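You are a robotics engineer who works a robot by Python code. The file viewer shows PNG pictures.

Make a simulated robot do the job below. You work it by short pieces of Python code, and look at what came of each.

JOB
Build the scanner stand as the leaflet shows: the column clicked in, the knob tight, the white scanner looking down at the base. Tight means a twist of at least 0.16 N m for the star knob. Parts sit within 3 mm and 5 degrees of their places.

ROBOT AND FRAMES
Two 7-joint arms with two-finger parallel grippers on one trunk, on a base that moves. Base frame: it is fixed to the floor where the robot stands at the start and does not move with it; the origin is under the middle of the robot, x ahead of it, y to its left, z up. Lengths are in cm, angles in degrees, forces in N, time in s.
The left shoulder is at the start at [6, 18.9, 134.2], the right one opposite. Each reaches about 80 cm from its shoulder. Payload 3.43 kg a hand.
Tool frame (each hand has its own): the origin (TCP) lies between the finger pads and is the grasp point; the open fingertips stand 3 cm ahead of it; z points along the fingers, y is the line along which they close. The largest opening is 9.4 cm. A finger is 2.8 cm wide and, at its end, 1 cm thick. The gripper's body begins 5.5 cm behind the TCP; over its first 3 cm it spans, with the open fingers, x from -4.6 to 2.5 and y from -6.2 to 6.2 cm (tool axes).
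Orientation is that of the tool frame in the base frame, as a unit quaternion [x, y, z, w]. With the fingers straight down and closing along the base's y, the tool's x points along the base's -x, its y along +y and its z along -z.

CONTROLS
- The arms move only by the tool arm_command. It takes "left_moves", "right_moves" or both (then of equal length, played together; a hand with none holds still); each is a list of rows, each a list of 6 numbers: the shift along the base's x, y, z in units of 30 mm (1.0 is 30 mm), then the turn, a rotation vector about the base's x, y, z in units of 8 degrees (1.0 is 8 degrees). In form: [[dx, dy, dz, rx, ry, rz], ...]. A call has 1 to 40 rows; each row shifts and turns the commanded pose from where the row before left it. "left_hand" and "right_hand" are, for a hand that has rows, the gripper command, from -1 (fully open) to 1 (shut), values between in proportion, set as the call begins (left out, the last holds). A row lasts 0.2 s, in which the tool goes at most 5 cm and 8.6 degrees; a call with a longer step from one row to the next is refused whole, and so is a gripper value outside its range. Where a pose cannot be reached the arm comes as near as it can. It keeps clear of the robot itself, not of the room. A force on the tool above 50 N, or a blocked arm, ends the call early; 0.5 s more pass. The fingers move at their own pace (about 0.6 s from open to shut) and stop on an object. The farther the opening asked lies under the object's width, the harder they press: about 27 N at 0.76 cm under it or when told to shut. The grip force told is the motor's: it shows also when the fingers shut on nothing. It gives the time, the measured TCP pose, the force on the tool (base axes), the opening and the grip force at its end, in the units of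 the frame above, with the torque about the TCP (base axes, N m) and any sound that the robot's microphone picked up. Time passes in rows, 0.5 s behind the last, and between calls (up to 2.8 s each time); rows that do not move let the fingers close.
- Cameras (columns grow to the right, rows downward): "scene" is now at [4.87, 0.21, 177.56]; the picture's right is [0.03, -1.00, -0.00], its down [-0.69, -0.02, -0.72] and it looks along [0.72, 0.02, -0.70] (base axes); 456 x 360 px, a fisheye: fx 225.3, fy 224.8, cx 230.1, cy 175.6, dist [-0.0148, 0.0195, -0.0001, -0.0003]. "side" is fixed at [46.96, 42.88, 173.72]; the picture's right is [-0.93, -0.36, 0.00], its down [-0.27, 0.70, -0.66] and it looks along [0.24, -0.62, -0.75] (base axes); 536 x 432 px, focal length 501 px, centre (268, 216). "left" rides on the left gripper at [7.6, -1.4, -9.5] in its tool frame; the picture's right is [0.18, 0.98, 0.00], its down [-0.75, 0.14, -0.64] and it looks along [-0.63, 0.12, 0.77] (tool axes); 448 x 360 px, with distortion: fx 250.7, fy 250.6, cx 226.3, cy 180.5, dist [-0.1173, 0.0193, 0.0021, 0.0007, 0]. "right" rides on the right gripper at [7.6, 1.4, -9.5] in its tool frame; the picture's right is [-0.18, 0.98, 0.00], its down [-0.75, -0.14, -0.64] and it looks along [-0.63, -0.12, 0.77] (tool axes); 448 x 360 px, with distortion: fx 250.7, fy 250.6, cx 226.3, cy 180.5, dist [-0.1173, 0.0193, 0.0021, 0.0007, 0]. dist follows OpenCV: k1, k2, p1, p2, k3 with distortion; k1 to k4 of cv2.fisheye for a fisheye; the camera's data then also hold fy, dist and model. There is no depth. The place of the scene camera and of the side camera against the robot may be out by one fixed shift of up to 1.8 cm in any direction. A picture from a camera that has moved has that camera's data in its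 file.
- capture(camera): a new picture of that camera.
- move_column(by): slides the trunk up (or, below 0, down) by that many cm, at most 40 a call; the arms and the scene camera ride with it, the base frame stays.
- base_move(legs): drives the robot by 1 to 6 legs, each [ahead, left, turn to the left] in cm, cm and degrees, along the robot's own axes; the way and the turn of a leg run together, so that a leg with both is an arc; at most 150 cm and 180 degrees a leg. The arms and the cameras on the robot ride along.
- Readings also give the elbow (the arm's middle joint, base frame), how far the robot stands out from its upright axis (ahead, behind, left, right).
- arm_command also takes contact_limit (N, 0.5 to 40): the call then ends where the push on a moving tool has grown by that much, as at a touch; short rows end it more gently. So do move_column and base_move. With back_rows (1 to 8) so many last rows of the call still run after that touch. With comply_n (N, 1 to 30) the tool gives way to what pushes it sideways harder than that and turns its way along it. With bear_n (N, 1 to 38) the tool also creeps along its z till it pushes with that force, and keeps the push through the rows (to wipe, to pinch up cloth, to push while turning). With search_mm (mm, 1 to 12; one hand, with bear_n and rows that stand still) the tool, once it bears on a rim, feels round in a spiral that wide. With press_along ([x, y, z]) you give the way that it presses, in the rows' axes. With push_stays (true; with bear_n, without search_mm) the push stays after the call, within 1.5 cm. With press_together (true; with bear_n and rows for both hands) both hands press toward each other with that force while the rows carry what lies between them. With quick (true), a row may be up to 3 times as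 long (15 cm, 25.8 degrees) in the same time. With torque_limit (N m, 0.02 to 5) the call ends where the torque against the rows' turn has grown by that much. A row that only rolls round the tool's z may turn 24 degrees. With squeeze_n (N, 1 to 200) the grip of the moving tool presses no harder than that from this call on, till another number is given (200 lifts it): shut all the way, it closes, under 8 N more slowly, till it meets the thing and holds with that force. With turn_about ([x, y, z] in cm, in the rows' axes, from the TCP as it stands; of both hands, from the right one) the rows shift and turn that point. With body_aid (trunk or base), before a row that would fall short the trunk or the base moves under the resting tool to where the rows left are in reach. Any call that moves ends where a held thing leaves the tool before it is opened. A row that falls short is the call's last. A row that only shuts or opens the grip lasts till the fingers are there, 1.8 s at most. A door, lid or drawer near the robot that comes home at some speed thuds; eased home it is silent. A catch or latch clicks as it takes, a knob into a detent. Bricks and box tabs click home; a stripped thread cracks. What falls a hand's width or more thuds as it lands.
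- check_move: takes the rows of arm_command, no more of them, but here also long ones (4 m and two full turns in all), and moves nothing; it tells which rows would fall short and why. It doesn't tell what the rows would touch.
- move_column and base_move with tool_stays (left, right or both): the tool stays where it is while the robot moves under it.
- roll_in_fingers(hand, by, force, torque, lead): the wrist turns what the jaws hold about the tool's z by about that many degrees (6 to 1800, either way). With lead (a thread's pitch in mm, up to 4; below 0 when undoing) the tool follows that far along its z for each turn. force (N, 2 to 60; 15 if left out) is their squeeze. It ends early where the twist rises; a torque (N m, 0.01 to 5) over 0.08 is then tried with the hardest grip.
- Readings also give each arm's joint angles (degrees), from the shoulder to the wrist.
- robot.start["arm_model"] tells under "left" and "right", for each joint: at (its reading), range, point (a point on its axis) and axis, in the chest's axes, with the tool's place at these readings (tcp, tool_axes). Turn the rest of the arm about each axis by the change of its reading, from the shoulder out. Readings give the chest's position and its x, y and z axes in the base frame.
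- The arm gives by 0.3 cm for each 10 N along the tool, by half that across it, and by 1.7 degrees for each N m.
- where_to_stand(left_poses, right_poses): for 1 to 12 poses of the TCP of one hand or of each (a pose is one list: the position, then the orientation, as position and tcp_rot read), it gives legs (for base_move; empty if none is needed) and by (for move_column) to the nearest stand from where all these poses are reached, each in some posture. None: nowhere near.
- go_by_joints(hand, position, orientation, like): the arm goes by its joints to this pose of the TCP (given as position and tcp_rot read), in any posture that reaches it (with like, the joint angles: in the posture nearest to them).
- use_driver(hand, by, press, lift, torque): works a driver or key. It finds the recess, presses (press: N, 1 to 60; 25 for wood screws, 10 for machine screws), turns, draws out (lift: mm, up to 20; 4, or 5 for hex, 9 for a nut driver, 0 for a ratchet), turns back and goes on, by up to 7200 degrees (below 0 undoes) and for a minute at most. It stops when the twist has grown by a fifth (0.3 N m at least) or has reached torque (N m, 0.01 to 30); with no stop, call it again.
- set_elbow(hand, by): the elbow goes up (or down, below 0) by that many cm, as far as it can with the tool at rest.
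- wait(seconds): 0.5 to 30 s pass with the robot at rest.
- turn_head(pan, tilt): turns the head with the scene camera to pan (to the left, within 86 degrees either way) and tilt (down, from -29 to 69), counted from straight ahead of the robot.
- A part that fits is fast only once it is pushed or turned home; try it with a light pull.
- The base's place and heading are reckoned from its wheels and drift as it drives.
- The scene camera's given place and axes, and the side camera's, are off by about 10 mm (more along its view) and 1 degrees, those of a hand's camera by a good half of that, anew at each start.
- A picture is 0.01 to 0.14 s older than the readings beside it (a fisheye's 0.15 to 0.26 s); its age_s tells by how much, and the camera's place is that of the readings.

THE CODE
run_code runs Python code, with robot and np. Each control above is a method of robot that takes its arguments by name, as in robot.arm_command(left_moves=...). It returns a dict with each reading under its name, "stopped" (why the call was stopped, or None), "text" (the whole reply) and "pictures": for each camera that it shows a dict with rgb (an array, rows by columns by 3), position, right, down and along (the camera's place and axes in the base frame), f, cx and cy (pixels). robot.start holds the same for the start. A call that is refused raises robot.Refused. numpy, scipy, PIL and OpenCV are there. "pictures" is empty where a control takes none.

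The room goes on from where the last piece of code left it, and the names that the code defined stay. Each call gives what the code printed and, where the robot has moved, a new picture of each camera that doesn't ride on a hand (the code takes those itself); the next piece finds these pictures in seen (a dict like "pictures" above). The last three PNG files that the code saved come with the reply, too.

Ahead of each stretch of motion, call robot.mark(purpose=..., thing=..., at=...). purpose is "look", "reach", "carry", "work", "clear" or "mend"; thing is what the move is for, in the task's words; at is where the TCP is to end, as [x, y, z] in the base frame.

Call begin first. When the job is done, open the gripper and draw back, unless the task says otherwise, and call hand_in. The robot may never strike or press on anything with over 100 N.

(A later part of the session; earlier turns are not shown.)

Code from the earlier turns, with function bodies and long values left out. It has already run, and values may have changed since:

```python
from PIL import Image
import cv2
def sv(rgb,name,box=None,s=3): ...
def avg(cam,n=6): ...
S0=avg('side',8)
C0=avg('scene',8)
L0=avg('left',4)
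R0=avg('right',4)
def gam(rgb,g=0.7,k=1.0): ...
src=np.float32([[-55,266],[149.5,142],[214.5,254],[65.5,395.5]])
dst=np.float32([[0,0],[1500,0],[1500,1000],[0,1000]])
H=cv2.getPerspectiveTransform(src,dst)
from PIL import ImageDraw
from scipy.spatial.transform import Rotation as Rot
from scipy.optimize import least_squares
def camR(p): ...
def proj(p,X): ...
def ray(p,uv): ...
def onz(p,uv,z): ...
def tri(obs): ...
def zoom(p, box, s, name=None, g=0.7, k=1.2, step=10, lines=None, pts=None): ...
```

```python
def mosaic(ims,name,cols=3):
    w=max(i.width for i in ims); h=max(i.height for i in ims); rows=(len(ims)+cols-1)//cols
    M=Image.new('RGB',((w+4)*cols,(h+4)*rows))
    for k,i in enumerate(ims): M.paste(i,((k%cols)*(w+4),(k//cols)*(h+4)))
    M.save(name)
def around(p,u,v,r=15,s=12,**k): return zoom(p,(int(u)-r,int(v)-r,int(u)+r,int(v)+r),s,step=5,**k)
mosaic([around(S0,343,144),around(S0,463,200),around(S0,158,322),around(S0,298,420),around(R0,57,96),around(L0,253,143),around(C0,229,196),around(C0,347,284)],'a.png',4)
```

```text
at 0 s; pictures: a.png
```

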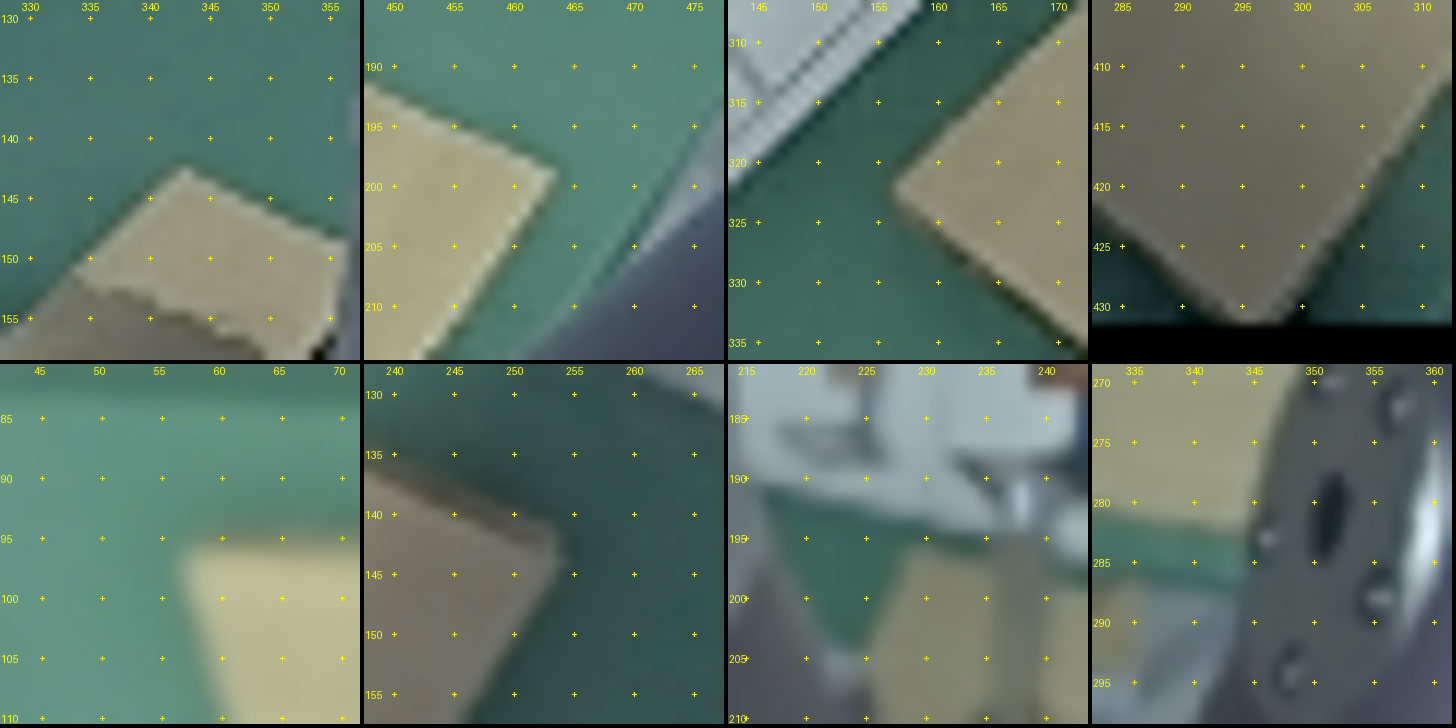

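```python
print(tri([(S0,(354.2,296.2)),(L0,(66.5,112.3)),(R0,(306.7,156.4)),(C0,(268.2,253))]))
print(tri([(S0,(308.6,269)),(L0,(62,166.3)),(R0,(289,203.8)),(C0,(273.5,232.9))]))
print(tri([(S0,(308.2,227.5)),(L0,(13.3,189.5)),(C0,(289.7,222.8))]))
print(tri([(S0,(224,264.5)),(C0,(238,190))]))
IM={'S0':('side',S0),'C0':('scene',C0),'L0':('left',L0),'R0':('right',R0)}
PAR={}; PRI={}
def addp(**k):
    for n,v in k.items():
        if isinstance(v,tuple): PAR[n]=v[0]; PRI[n]=v
        else: PAR[n]=v; PRI[n]=(v,30.)
for c,(st,sr) in dict(side=(1.0,0.7),scene=(1.0,0.7),left=(0.35,0.4),right=(0.35,0.4)).items():
    for i in range(3): addp(**{f'{c}_t{i}':(0.,st),f'{c}_r{i}':(0.,sr)})
def cor(cam,p,Q=None):
    Q=Q or PAR; R=camR(p); q=dict(p)
    q['position']=np.array(p['position'])+R@np.array([Q[f'{cam}_t{i}'] for i in range(3)])
    R=R@Rot.from_rotvec([Q[f'{cam}_r{i}'] for i in range(3)],degrees=True).as_matrix()
    q['right'],q['down'],q['along']=R.T; return q
def W(Q,o,x,y,z):
    a=np.radians(Q[o+'a']); return np.array([Q[o+'x']+x*np.cos(a)-y*np.sin(a),Q[o+'y']+x*np.sin(a)+y*np.cos(a),Q['z0']+z])
addp(z0=80., bx=57.,by=-25.,ba=-10.,tb=1.2,hs=5.,so=1.9,si=1.05,l0=-4.,l1=-14.,lw=6.,p0=3.,p1=-15.,pw=6.5,
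     mx=55.,my=-25.,ma=-10.,mw=37.,md=17.,
     hx=64.,hy=0.,ha=-10.,hw=2.1,hh=3., gx=50.,gy=-4.,ga=-10.,gw=2.5,gh=2.,
     sx=50.,sy=-4.,sa=-10.,sw=1.45,sh=8.,sn=1.1,
     ox=65.,oy=-16.,oa=-30.,ow=1.75,oi=1.05,oh=4.,cd=7.5,cw=2.2,cl=2.3,ch=4.,
     fx=50.,fy=-55.,fa=-10.,fw=3.,fl=3.,fh=3.5)
OBS=[]
def ob(o,expr,sig=0.5,**views):
    code=compile(expr,'e','eval')
    for k,uv in views.items(): OBS.append((k,o,expr,code,np.array(uv,float),sig*(1.3 if k[0]=='C' else 1)))
ob('b','l1,lw,tb',0.3,S0=(354.2,296.2),L0=(66.5,112.3),R0=(306.7,156.4),C0=(268.2,253))
ob('b','l0,lw,tb',0.3,S0=(308.6,269),L0=(62,166.3),R0=(289,203.8),C0=(273.5,232.9))
ob('b','l0,-lw,tb',0.3,S0=(341.1,232.3),R0=(224.3,198.8),C0=(299.4,238.6))
ob('b','l1,-lw,tb',0.3,S0=(384.9,256.8),R0=(231.9,149),C0=(295.4,259.2))
ob('b','p0,pw,tb',S0=(278.3,254.2),C0=(275.3,220.3))
ob('b','p0,-pw,tb',S0=(314.5,215.3),C0=(302.5,226.6))
ob('b','p1,-pw,tb',S0=(389.5,256.5),R0=(227.2,144))
ob('b','p1,pw,tb',S0=(354.7,301.5),L0=(73.6,108),R0=(311.3,152.7))
ob('b','p1,pw,0',S0=(354.4,303.9),L0=(76.4,105.9))
ob('b','so,so,hs',S0=(295.8,228.8),L0=(24.6,200.3))
ob('b','-so,so,hs',S0=(310.2,236.8),L0=(23.7,184.8))
ob('b','-so,-so,hs',S0=(320.3,226.3),L0=(1.5,177.7))
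ob('b','so,-so,hs',S0=(306,218.3),L0=(3.4,193))
ob('b','si,si,hs',S0=(301.2,228.1),L0=(19.9,196.1))
ob('b','-si,si,hs',S0=(309.3,232.9),L0=(19.3,187))
ob('b','-si,-si,hs',S0=(315.4,226.8),L0=(6.3,182.9))
ob('b','si,-si,hs',S0=(306.9,222.2),L0=(7.3,191.8))
ob('b','-so,so,tb',S0=(309.4,249),L0=(36.9,169.5))
ob('b','-so,-so,tb',L0=(16,162.8),R0=(244.8,210.3))
ob('b','so,so,tb',S0=(295.4,241))
ob('m','md,-mw,0',S0=(342.8,142.2))
ob('m','-md,-mw,0',S0=(463.6,198.7),R0=(56.5,96))
ob('m','md,mw,0',S0=(156,322),C0=(228.6,195.3))
ob('m','-md,mw,0',S0=(296,433),L0=(254.2,143.7))
# column holder
ob('h','-hw,hw,0',S0=(232.5,340),L0=(176.2,208.6))
ob('h','-hw,-hw,0',S0=(247.4,324),L0=(155.1,202.2))
ob('h','hw,hw,0',S0=(215.4,327.3))
ob('h','hw,hw,hh',S0=(214,319),L0=(166.9,234.3))
ob('h','-hw,hw,hh',S0=(231.5,331.7),L0=(173.8,221))
ob('h','-hw,-hw,hh',S0=(246.4,315.6),L0=(150.7,214.4))
ob('h','hw,-hw,hh',L0=(145.7,227.6))
# sleeve holder, sleeve
ob('g','-gw,gw,0',S0=(304.5,346.5),L0=(157.6,150.8))
ob('g','gw,gw,gh',S0=(283.4,327),L0=(146.6,180.5))
ob('g','-gw,gw,gh',S0=(304.8,341.3))
ob('g','-gw,-gw,gh',S0=(320.3,322.3))
ob('g','gw,gw,0',S0=(283.4,332.2))
ob('s','sw,sw,sh',S0=(292.9,302.4),L0=(127.8,209.7))
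ob('s','-sw,sw,sh',S0=(305.5,310.8))
ob('s','-sw,-sw,sh',S0=(314.9,299.8))
ob('s','sw,-sw,sh',S0=(302.2,291.6))
ob('s','sn,sn,sh',S0=(295.4,302.1)); ob('s','-sn,sn,sh',S0=(305.1,308.6)); ob('s','-sn,-sn,sh',S0=(312.1,300.3)); ob('s','sn,-sn,sh',S0=(302.5,294.1))
ob('s','0,0,sh',C0=(247.2,228))
ob('g','0,0,sh',1.0,S0=(303.8,301.2))
# arm
ob('o','ow,ow,oh',S0=(238.5,249)); ob('o','-ow,ow,oh',S0=(247.3,258.5)); ob('o','-ow,-ow,oh',S0=(259.7,251)); ob('o','ow,-ow,oh',S0=(251.1,241.4))
ob('o','oi,oi,oh',S0=(243.1,249.3)); ob('o','-oi,oi,oh',S0=(248.1,254.8)); ob('o','-oi,-oi,oh',S0=(255.2,250.5)); ob('o','oi,-oi,oh',S0=(250.4,245))
ob('o','-ow,ow,0',S0=(247.8,271.6)); ob('o','0,0,oh',C0=(268,207.7))
ob('o','-cd+cl,cw,ch',S0=(257.5,273.4)); ob('o','-cd-cl,cw,ch',S0=(270,288.4)); ob('o','-cd-cl,-cw,ch',S0=(286.5,278.4)); ob('o','-cd+cl,-cw,ch',S0=(273.3,264))
ob('o','-cd-cl,cw,0',S0=(270,301.4),C0=(253.5,226.3)); ob('o','-cd-cl,-cw,0',S0=(286,291.2),C0=(260.5,229.6),R0=(317.7,203.7))
# scanner holder
ob('f','fl,fw,0',S0=(343.3,177.7)); ob('f','-fl,fw,0',S0=(364.2,187.8)); ob('f','-fl,-fw,0',S0=(376.2,174.4)); ob('f','fl,fw,fh',S0=(344.5,167)); ob('f','-fl,fw,fh',S0=(365.6,176.9)); ob('f','-fl,-fw,fh',S0=(377.7,163.8))
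def camof(k,Q):
    c,p=IM[k]; q=cor(c,p,Q)
    if k+'_r0' in Q:
        R=Rot.from_rotvec([Q[f'{k}_r{i}'] for i in range(3)],degrees=True).as_matrix()@camR(q)
        q['right'],q['down'],q['along']=R.T; q['position']=q['position']+np.array([Q[f'{k}_t{i}'] for i in range(3)])
    return q
EXTRA=[]
def solve(show=True,thr=1.2):
    names=list(PAR)
    def res(x,dbg=False):
        Q=dict(zip(names,x)); cs={k:camof(k,Q) for k in IM}; r=[]
        for k in IM:
            oo=[o for o in OBS if o[0]==k]
            if not oo: continue
            X=[(W(Q,o[1],*eval(o[3],{},Q)) if isinstance(o[1],str) else o[1](Q,k,*eval(o[3],{},Q))) for o in oo]
            e=proj(cs[k],X)-np.array([o[4] for o in oo])
            if dbg:
                for o,a in zip(oo,e):
                    if np.abs(a).max()>thr: print('  res',k,o[1] if isinstance(o[1],str) else '',o[2],a.round(1))
            r+=list((e/np.array([o[5] for o in oo])[:,None]).ravel())
        for f in EXTRA: r+=list(f(Q,cs))
        r+=[(Q[n]-PRI[n][0])/PRI[n][1] for n in names]
        return np.array(r)
    s=least_squares(res,[PAR[n] for n in names],loss='soft_l1',f_scale=2.)
    PAR.update(zip(names,s.x)); sd=np.sqrt(np.diag(np.linalg.inv(s.jac.T@s.jac))); res(s.x,True)
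    print('rms',np.sqrt(np.mean(s.fun**2)))
    if show: print('; '.join(f'{n}={v:.2f}±{e:.2f}' for n,v,e in zip(names,s.x,sd) if not n[0].isupper()))
solve()
```

```text
(array([ 50.732, -15.353,  84.313]), [[-1.6, 4.5], [-7.7, -4.6], [-1.0, 5.2], [-0.8, 0.2]])
(array([ 61.751, -18.611,  83.976]), [[-1.7, 4.7], [-6.7, -2.5], [-1.5, 4.7], [-1.0, 0.5]])
(array([ 65.016, -26.391,  88.38 ]), [[-3.2, 3.3], [-9.1, -1.0], [-0.8, -0.1]])
(array([ 72.081,  -1.362, 104.003]), [[0.5, 1.3], [0.3, -0.4]])
rms 0.5135126338713398
side_t0=0.06±0.59; side_r0=-0.31±0.20; side_t1=1.40±0.48; side_r1=-0.76±0.28; side_t2=0.08±0.70; side_r2=0.32±0.25; scene_t0=-0.39±0.77; scene_r0=-0.08±0.39; scene_t1=0.15±0.77; scene_r1=-0.37±0.39; scene_t2=0.36±0.70; scene_r2=0.27±0.39; left_t0=0.15±0.29; left_r0=-0.05±0.25; left_t1=-0.16±0.29; left_r1=0.08±0.25; left_t2=-0.11±0.27; left_r2=1.10±0.27; right_t0=-0.21±0.32; right_r0=-0.07±0.28; right_t1=0.35±0.32; right_r1=0.01±0.30; right_t2=0.05±0.27; right_r2=-0.15±0.26; z0=80.94±0.50; bx=65.54±0.47; by=-25.92±0.39; ba=-16.66±0.30; tb=1.35±0.09; hs=5.71±0.11; so=1.96±0.03; si=1.14±0.03; l0=-4.94±0.07; l1=-16.50±0.17; lw=6.52±0.07; p0=2.85±0.11; p1=-17.33±0.18; pw=7.31±0.08; mx=60.75±0.44; my=-24.15±0.39; ma=-16.65±0.29; mw=35.55±0.36; md=17.84±0.19; hx=73.19±0.52; hy=-0.15±0.34; ha=-16.73±0.69; hw=2.29±0.03; hh=3.38±0.10; gx=59.51±0.41; gy=-4.34±0.31; ga=-16.51±0.77; gw=2.62±0.05; gh=2.26±0.13; sx=59.48±0.41; sy=-4.40±0.31; sa=-16.88±1.11; sw=1.47±0.04; sh=10.93±0.18; sn=1.11±0.04; ox=75.70±0.55; oy=-15.96±0.39; oa=-32.93±0.53; ow=1.66±0.05; oi=0.95±0.04; oh=4.93±0.18; cd=8.43±0.15; cw=2.10±0.05; cl=2.29±0.06; ch=4.92±0.16; fx=59.82±0.48; fy=-51.92±0.61; fa=-16.01±1.02; fw=3.05±0.08; fl=3.09±0.07; fh=3.78±0.15
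at 0 s; pictures: none, as the robot has not moved
```

```python
Sc=camof('S0',PAR); Cc=camof('C0',PAR); Lc=camof('L0',PAR); Rc=camof('R0',PAR)
def onvert(p,uv,xy):
    o,d=ray(p,uv); t=np.dot(np.array(xy)-o[:2],d[:2])/np.dot(d[:2],d[:2]); return o+t*d
print('stud top',onvert(Sc,(223.8,264.8),(PAR['hx'],PAR['hy'])))
print('col top',onvert(Sc,(224.4,270),(PAR['hx'],PAR['hy'])))
print('col L,R',onz(Sc,(216.6,271.6),101),onz(Sc,(232.3,270),101))
print('knob',tri([(Sc,(287.3,221)),(Cc,(292,217.5))]))
for uv in [(286.5,214.6),(294,217),(295.3,223.7),(288.5,227.3),(281,225),(279.5,218.5)]: print(onz(Sc,uv,83.3))
A=np.radians(-16.65); U=np.array([np.cos(A),np.sin(A),0]); V=np.array([-np.sin(A),np.cos(A),0])
for uv in [(90,83),(200,90),(300,100)]:
    X=onz(Rc,uv,80.4); print('edge',X,X@U)
def quat(yaw,pitch=0): return (Rot.from_euler('z',yaw,degrees=True)*Rot.from_euler('y',-pitch,degrees=True)*Rot.from_quat([0,1,0,0])).as_quat().tolist()
LP=[[73.2,-0.15,99]+quat(-16.7),[73.2,-0.15,108]+quat(-16.7),[65.5,-25.9,116]+quat(-16.7),[65.5,-25.9,98]+quat(-16.7),[59.5,-4.4,92]+quat(-16.7),[72.5,-13.9,85]+quat(-33)]
RP=[[71.5,-28,84.3]+quat(-16.7),[65.5,-25.9,108]+quat(-16.7),[59.8,-51.9,92]+quat(-16.7),[57.5,-23.5,116]+quat(-16.7)]
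print(robot.where_to_stand(left_poses=LP,right_poses=RP))
zoom(C0,(90,220,370,360),5,'a.png',step=20)
zoom(R0,(0,0,448,140),3,'b.png',step=20)
zoom(L0,(0,0,448,230),3,'c.png',step=20)
```

```text
stud top [ 73.069  -0.218 102.161]
col top [ 73.085  -0.208 100.609]
col L,R [ 74.068   0.822 101.   ] [ 71.655  -0.462 101.   ]
knob (array([ 71.389, -28.65 ,  83.313]), [[0.2, 0.5], [0.1, -0.2]])
[ 72.35  -30.599  83.3  ]
[ 70.432 -30.517  83.3  ]
[ 69.454 -28.664  83.3  ]
[ 70.566 -27.068  83.3  ]
[ 72.441 -27.104  83.3  ]
[ 73.474 -28.86   83.3  ]
edge [ 33.012 -46.871  80.4  ] 45.057980866162914
edge [ 37.692 -30.521  80.4  ] 44.85623607203565
edge [ 41.955 -15.555  80.4  ] 44.65284485767881
{'stopped': None, 'text': 'legs: [[30.0, 0.0, 0.0], [0.0, 0.0, -15.0]]\nby: 0.0', 'legs': [[30.0, 0.0, 0.0], [0.0, 0.0, -15.0]], 'by': 0.0, 'pictures': {}}
at 0 s; pictures: scene, side, a.png, b.png, c.png
```

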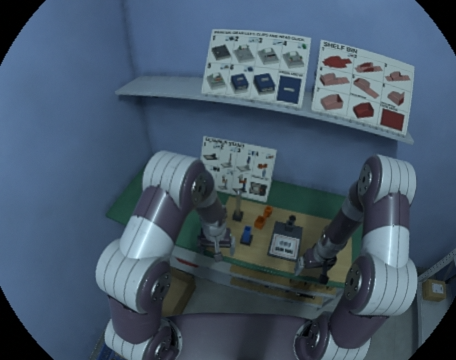

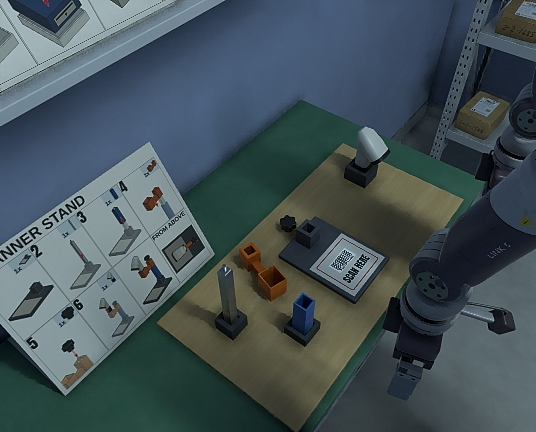

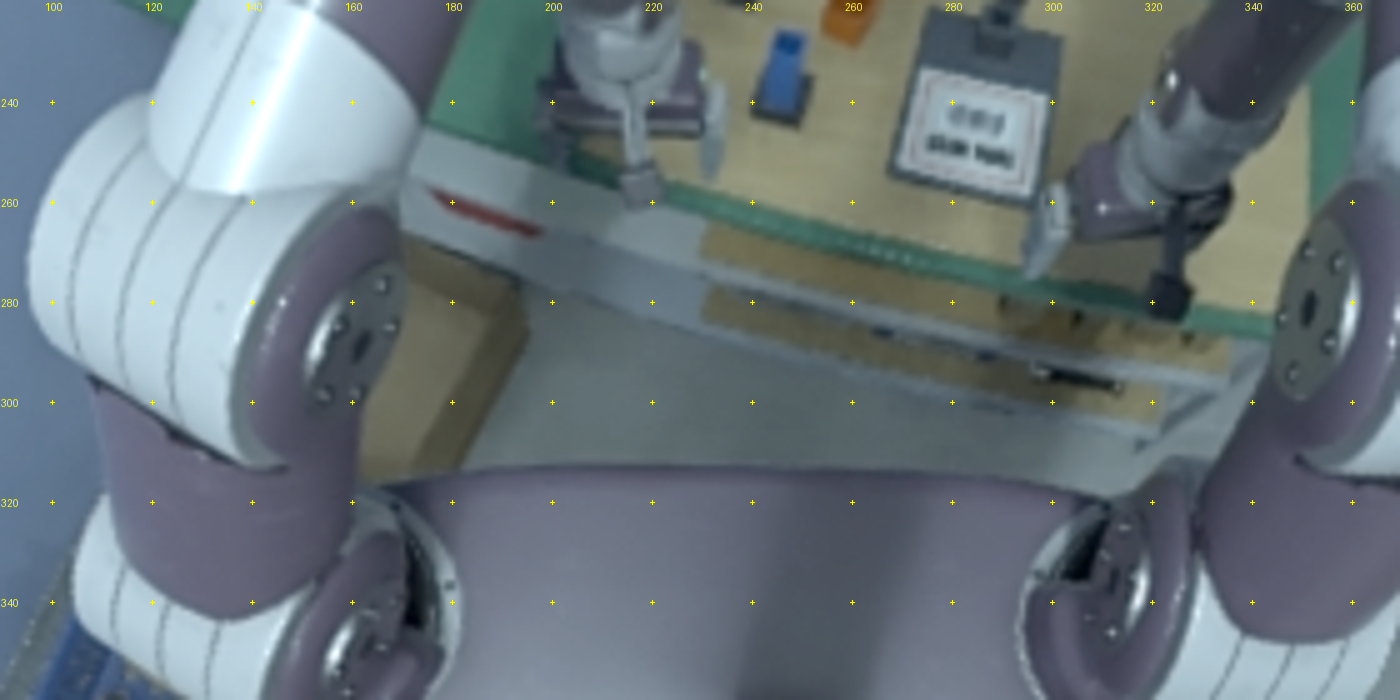

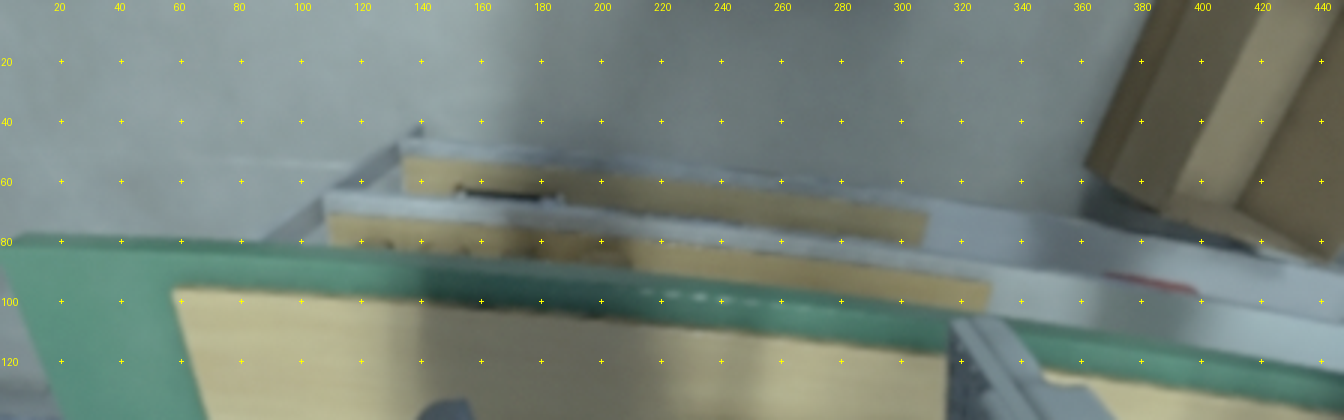

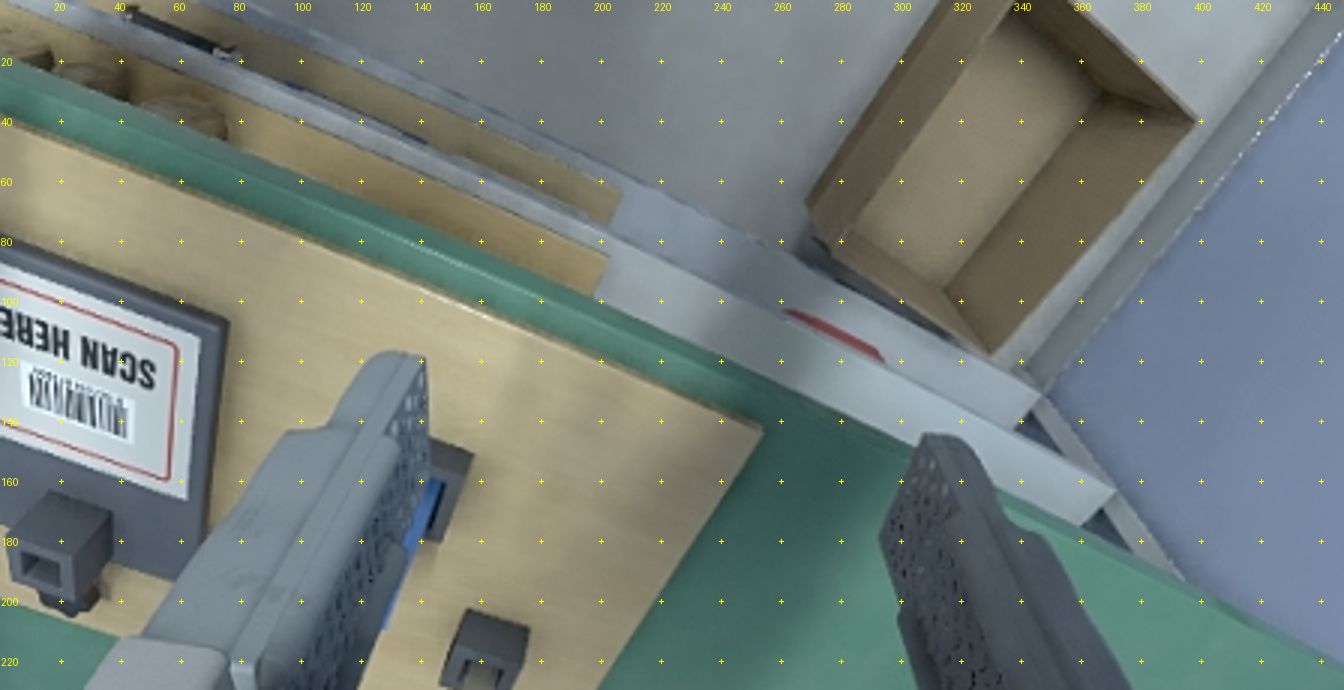

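```python
UV=lambda X:np.array([X@U,X@V,X[2]])
print('leg foot',UV(onz(Rc,(139,41),0)))
print('low board corner',UV(tri([(Rc,(309,70)),(Lc,(206.5,63))])[0]))
print('up board corner',UV(tri([(Rc,(330,94)),(Lc,(202.5,85))])[0]))
print('box corner',UV(tri([(Rc,(361,53)),(Lc,(268,67))])[0]), UV(onz(Lc,(270,80),0)))
print('shelf corner',[UV(onz(Rc,(107,63),z)) for z in (40,45,50)],[UV(onz(Rc,(132,46),z)) for z in (10,15,20)])
print('wall shelf',UV(tri([(Sc,(214.5,254)),(Cc,(265.7,202.3))])[0]),UV(tri([(Sc,(149.5,142)),(Cc,(276.5,149.5))])[0]))
# wall shelf front edge: intersect two planes
def plane(p,a,b):
    o,d1=ray(p,a); _,d2=ray(p,b); n=np.cross(d1,d2); n/=np.linalg.norm(n); return n,n@o
n,c=plane(Sc,(0,121),(222,0))
for uv in [(116,95),(200,100),(300,113),(412,142)]:
    o,d=ray(Cc,uv); print('shelf edge',UV(o+d*(c-n@o)/(n@d)))
AM=robot.start['arm_model']
def fk(h,q):
    m=AM[h]; R=np.eye(3); t=np.zeros(3); pts=[]
    for i in range(7):
        p=np.array(m['point'][i]); pts.append(R@p+t); a=np.array(m['axis'][i]); a=a/np.linalg.norm(a)
        Ri=Rot.from_rotvec(a*np.radians(q[i]-m['at'][i])).as_matrix()
        t=t+R@(p-Ri@p); R=R@Ri
    return R@np.array(m['tcp'])+t, R@np.array(m['tool_axes']).T, np.array(pts)
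def ik(h,pos,Rm,q0=None):
    m=AM[h]; lo,hi=np.array(m['range']).T; q0=np.array(m['at'] if q0 is None else q0)
    def f(q):
        p,R,_=fk(h,q); return np.r_[p-pos,20*Rot.from_matrix(R@Rm.T).as_rotvec(),0.0005*(q-q0)]
    s=least_squares(f,np.clip(q0,lo+2.1,hi-2.1),bounds=(lo+2,hi-2)); return s.x,np.linalg.norm(s.fun[:6])
for dz in [-10,-20,-30,-40,-50]:
    for pitch in [0,20,30]:
        Rm=Rot.from_quat(quat(0,pitch)).as_matrix()
        for x in np.arange(85,30,-1.):
            q,e=ik('left',np.array([x,18.96,dz]),Rm)
            if e<0.1: print(dz,pitch,x-5.8,q.round(0)); break
```

```text
leg foot [ 54.522 -51.689   0.   ]
low board corner [56.233 21.256 11.289]
up board corner [56.525 21.39  37.671]
box corner [48.455 48.219 -2.686] [52.956 51.485  0.   ]
shelf corner [array([ 53.491, -49.953,  40.   ]), array([ 52.052, -47.762,  45.   ]), array([ 50.613, -45.571,  50.   ])] [array([ 54.642, -51.665,  10.   ]), array([ 53.55 , -50.004,  15.   ]), array([ 52.458, -48.343,  20.   ])]
wall shelf [85.788  8.792 79.573] [100.355   8.832 106.024]
shelf edge [ 98.724 109.384 128.985]
shelf edge [ 90.992  45.882 133.222]
shelf edge [ 80.62    0.686 139.489]
shelf edge [ 75.861 -43.408 142.025]
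-10 0 45.2 [ -0.  42. -12.  97.  -0.  53.   0.]
-10 20 62.2 [-0. 57. -0. 52. -0. 51.  0.]
-10 30 68.2 [-0. 70. -6. 36. -0. 50.  0.]
-20 0 52.2 [-0. 55.  5. 67. -0. 53.  0.]
-20 20 65.2 [-0. 77. -4. 38. -0. 50.  0.]
-20 30 69.2 [-0. 84. -7. 30. -0. 44.  0.]
-30 0 55.2 [ 0. 75.  2. 50. -0. 53.  0.]
-30 20 65.2 [ 0. 94. -8. 27. -0. 47.  0.]
-30 30 68.2 [ 0. 97. -9. 26. -0. 37.  0.]
-40 0 55.2 [ 0. 98. -7. 36. -0. 53.  0.]
-40 20 62.2 [  0. 102.  -6.  29.  -0.  35.   0.]
-40 30 65.2 [  0. 108.  -9.  24.  -0.  27.   0.]
-50 0 51.2 [  0. 113.  -7.  27.  -0.  47.   0.]
-50 20 57.2 [  0. 111.  -4.  30.  -0.  24.   0.]
-50 30 60.2 [  0. 123. -12.  20.  -0.  20.   0.]
at 0 s; pictures: none, as the robot has not moved
```

```python
def show(r,keys=None):
    print(r['text'] if keys is None else {k:r.get(k) for k in keys})
robot.mark(purpose='reach',thing='column',at=[73.2,-0.2,99.0])
r=robot.base_move(legs=[[23.5,-8.5,-16.6]]); show(r); LAST=r
S1=avg('side',4); C1=avg('scene',6); L1=avg('left',4); R1=avg('right',4)
print(S1['position'],S1['along'])
sv(np.hstack([gam(L1['rgb'],.8),gam(R1['rgb'],.8)]),'c.png',None,2)
```

```text
time_s: 2.5
left_position: [63.49, -16.87, 107.58]
left_tcp_rot: [0.147, 0.989, 0.001, 0.0]
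left_ft_force: [0.5, -0.8, 0.3]
left_moment: [0.03, 0.01, -0.02]
left_grip_width: 9.41
left_gripper_force: 0.1
left_joint angles: [-18.3, 33.4, 25.4, 101.8, -0.1, 19.4, 18.4]
left_elbow: [53.21, -10.01, 152.87]
right_position: [46.24, -45.86, 108.12]
right_tcp_rot: [0.147, 0.989, 0.001, -0.001]
right_ft_force: [0.7, -0.8, -0.5]
right_moment: [0.0, -0.02, -0.01]
right_grip_width: 9.4
right_gripper_force: 0.1
right_joint angles: [13.5, 22.9, 31.0, 120.2, 0.2, 5.9, -13.7]
right_elbow: [40.59, -42.59, 155.38]
trunk travel left (down, up): [-91.4, 7.6]
robot x, y, heading: [22.47, -12.32, -16.8]
stands out: [45.7, 24.2, 27.1, 31.5]
chest position: [22.31, -12.41, 134.09]
chest axes: [[0.957, -0.2902, -0.002], [0.2902, 0.957, 0.0007], [0.0017, -0.0012, 1.0]]
head pan, tilt: [1.7, 44.0]
[ 46.96  42.88 173.72] [ 0.239 -0.618 -0.749]
at 2 s; pictures: scene, side, c.png
```

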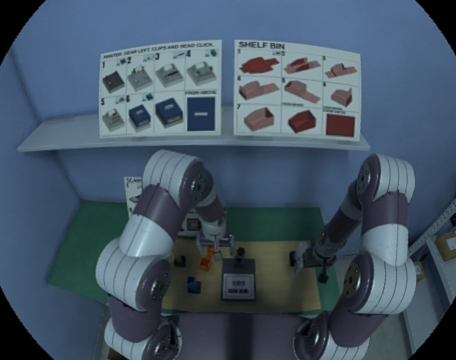

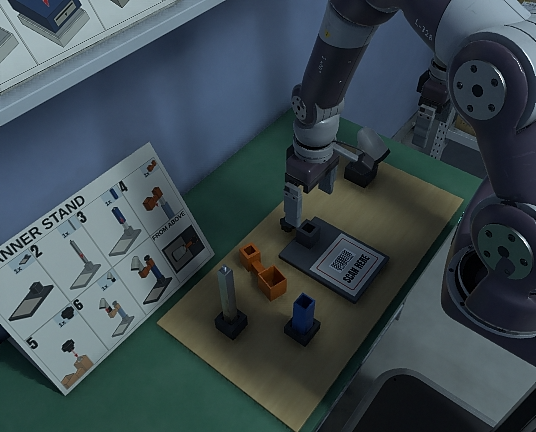

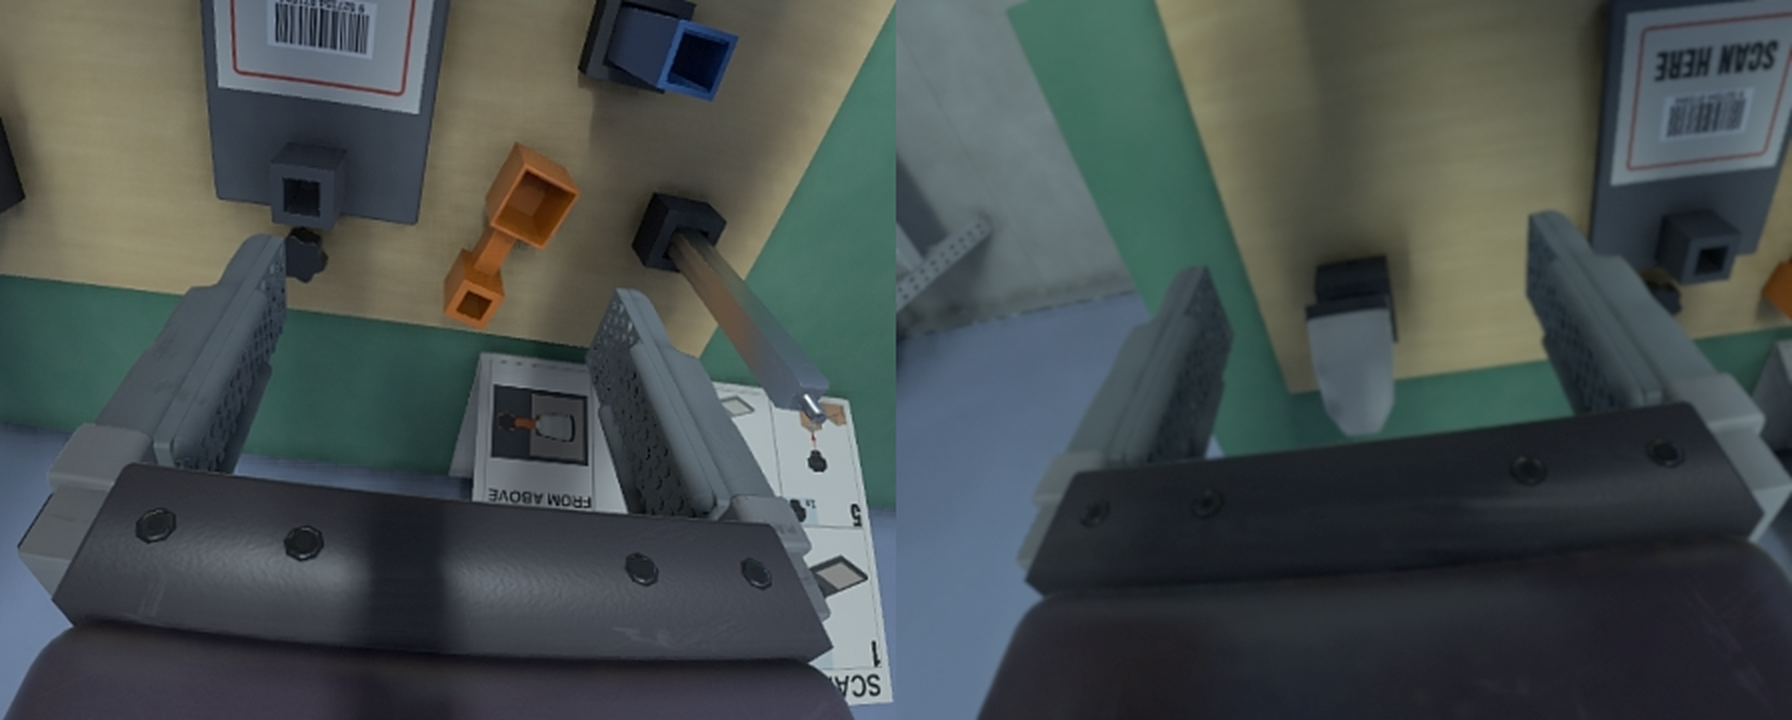

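```python
zoom(L1,(95,35,230,150),10,'a.png',g=0.6,k=1.4)
zoom(L1,(215,0,380,170),8,'b.png',g=0.6,k=1.3)
zoom(L1,(310,90,430,220),10,'c.png',g=0.6,k=1.3)
```

```text
at 2 s; pictures: a.png, b.png, c.png
```

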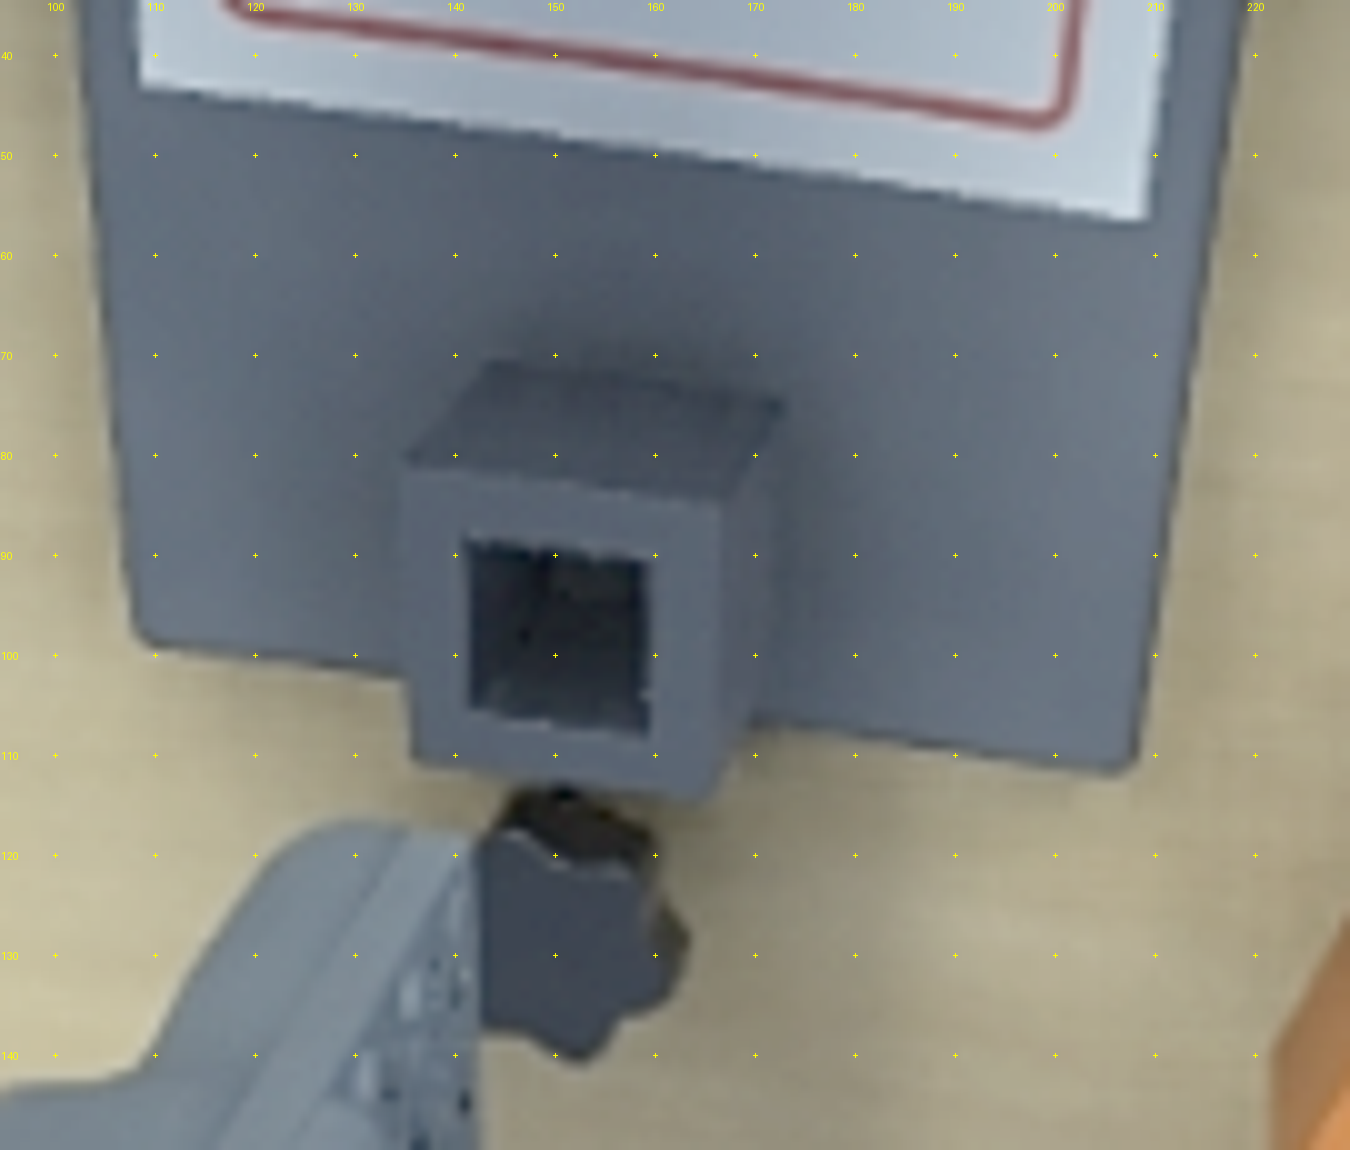

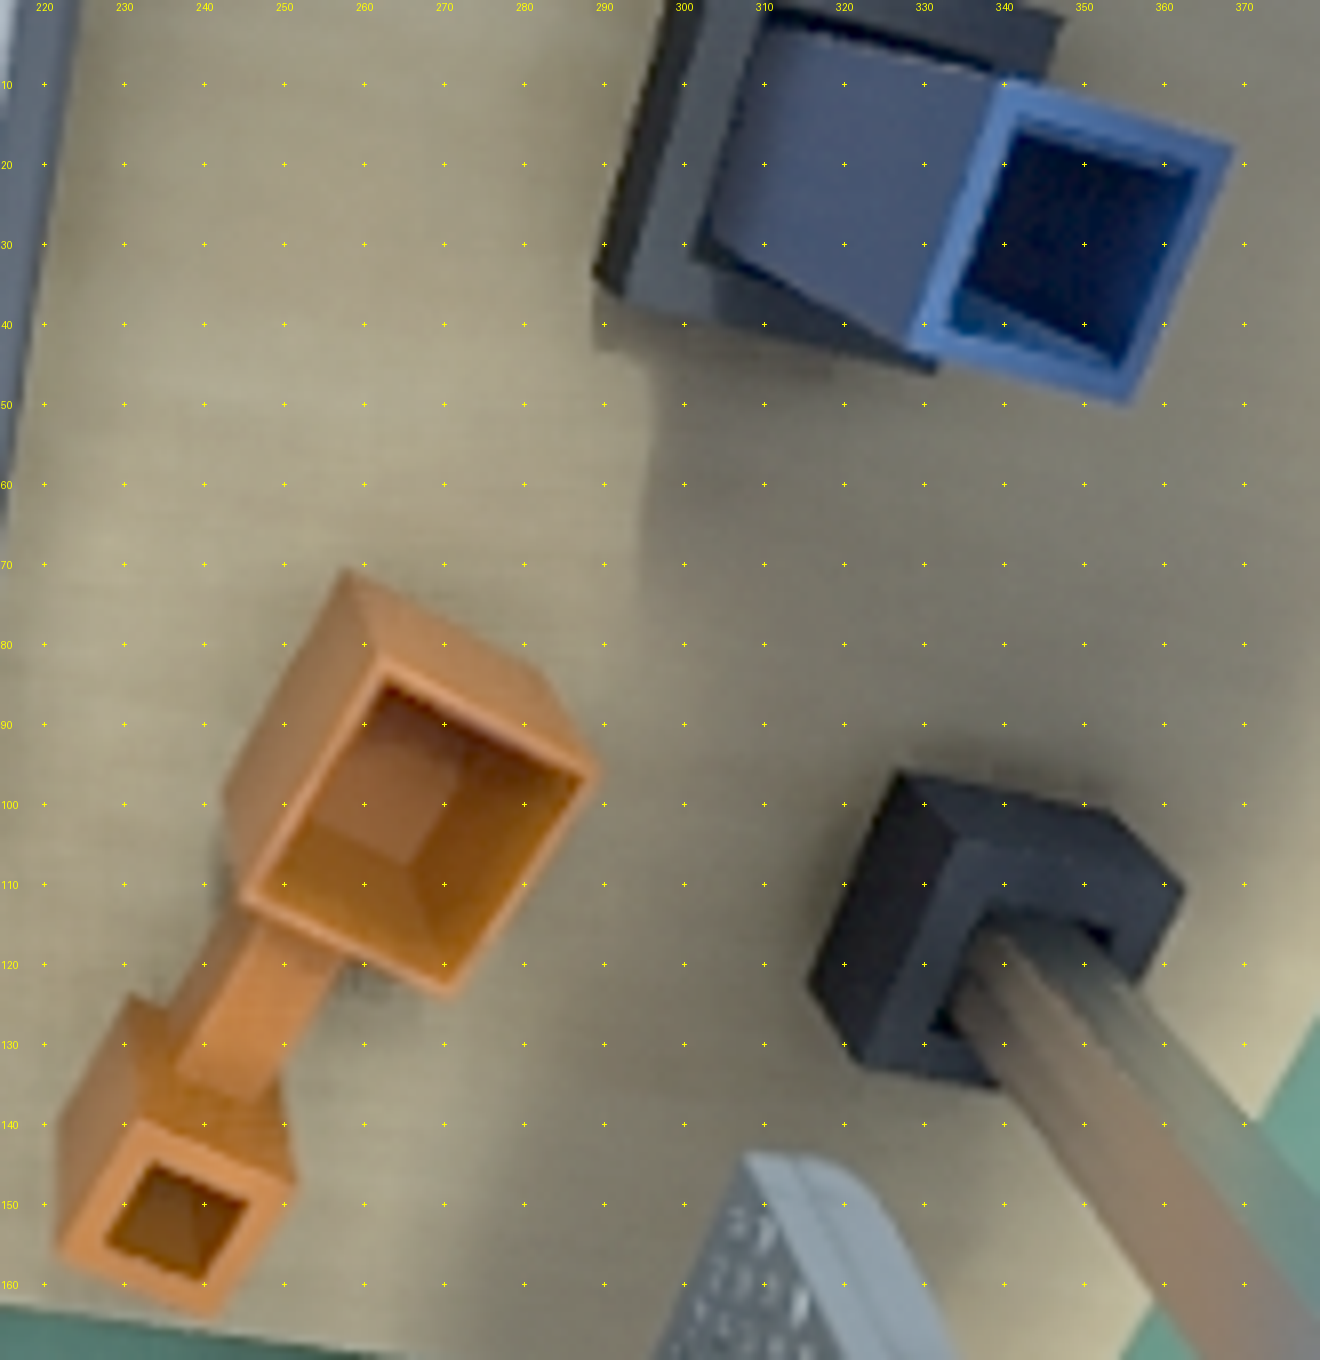

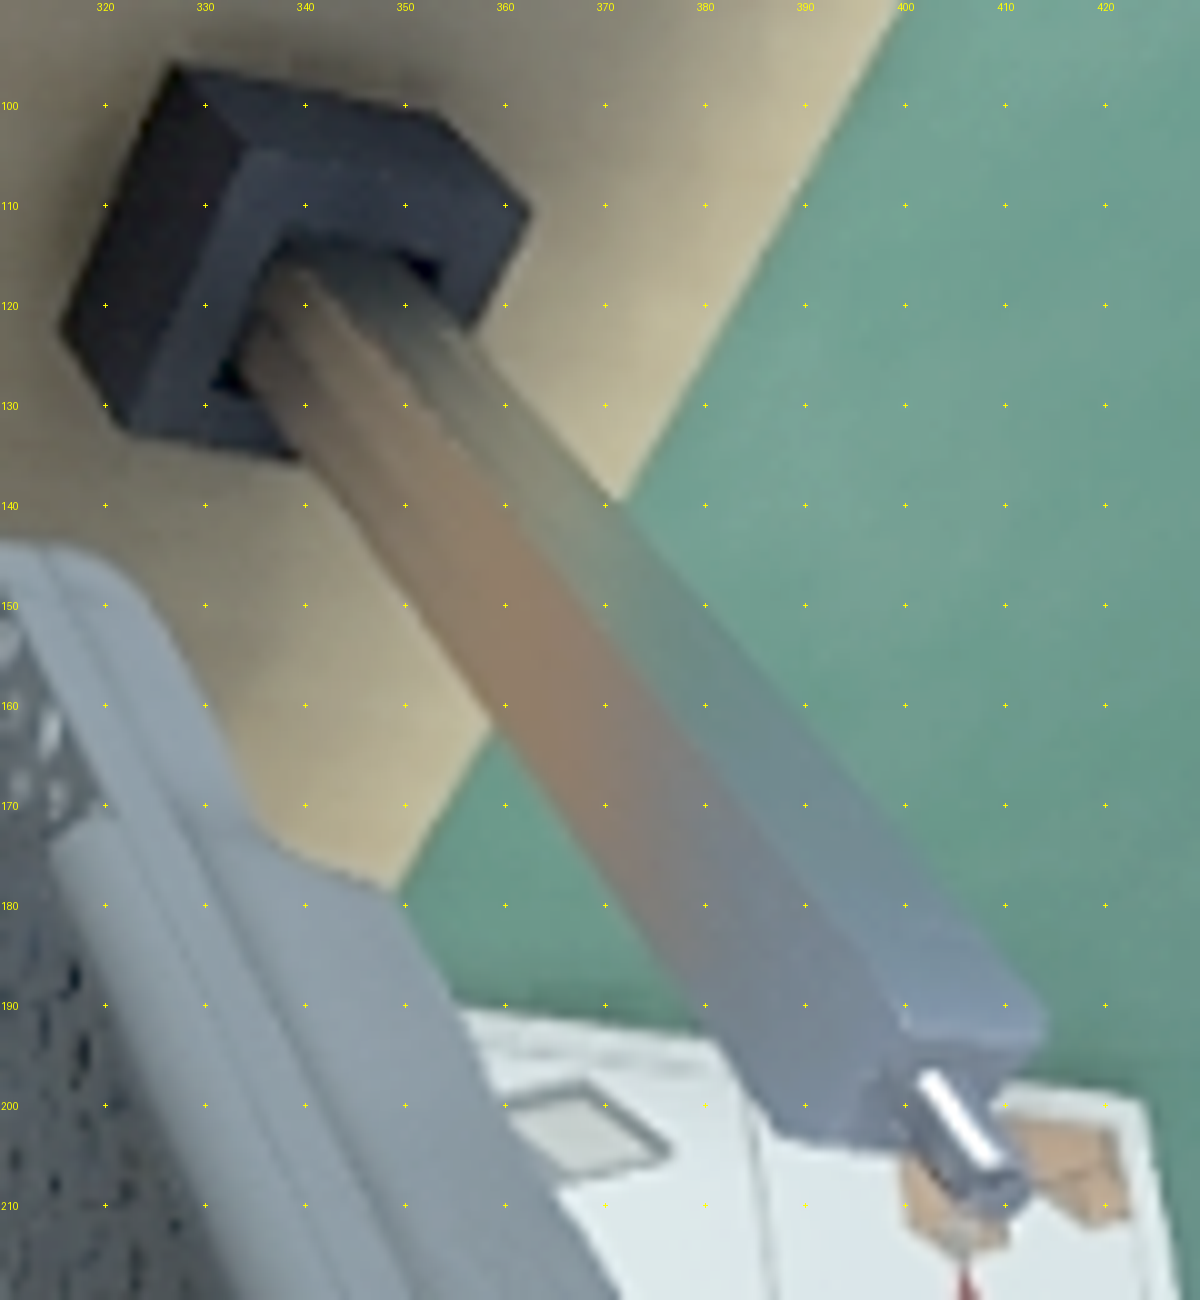

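```python
zoom(R1,(335,0,448,165),8,'a.png',g=0.6,k=1.4)
zoom(R1,(185,118,265,228),11,'b.png',g=0.6,k=1.4)
zoom(C1,(165,228,330,315),9,'c.png',g=0.6,k=1.4)
```

```text
at 2 s; pictures: a.png, b.png, c.png
```

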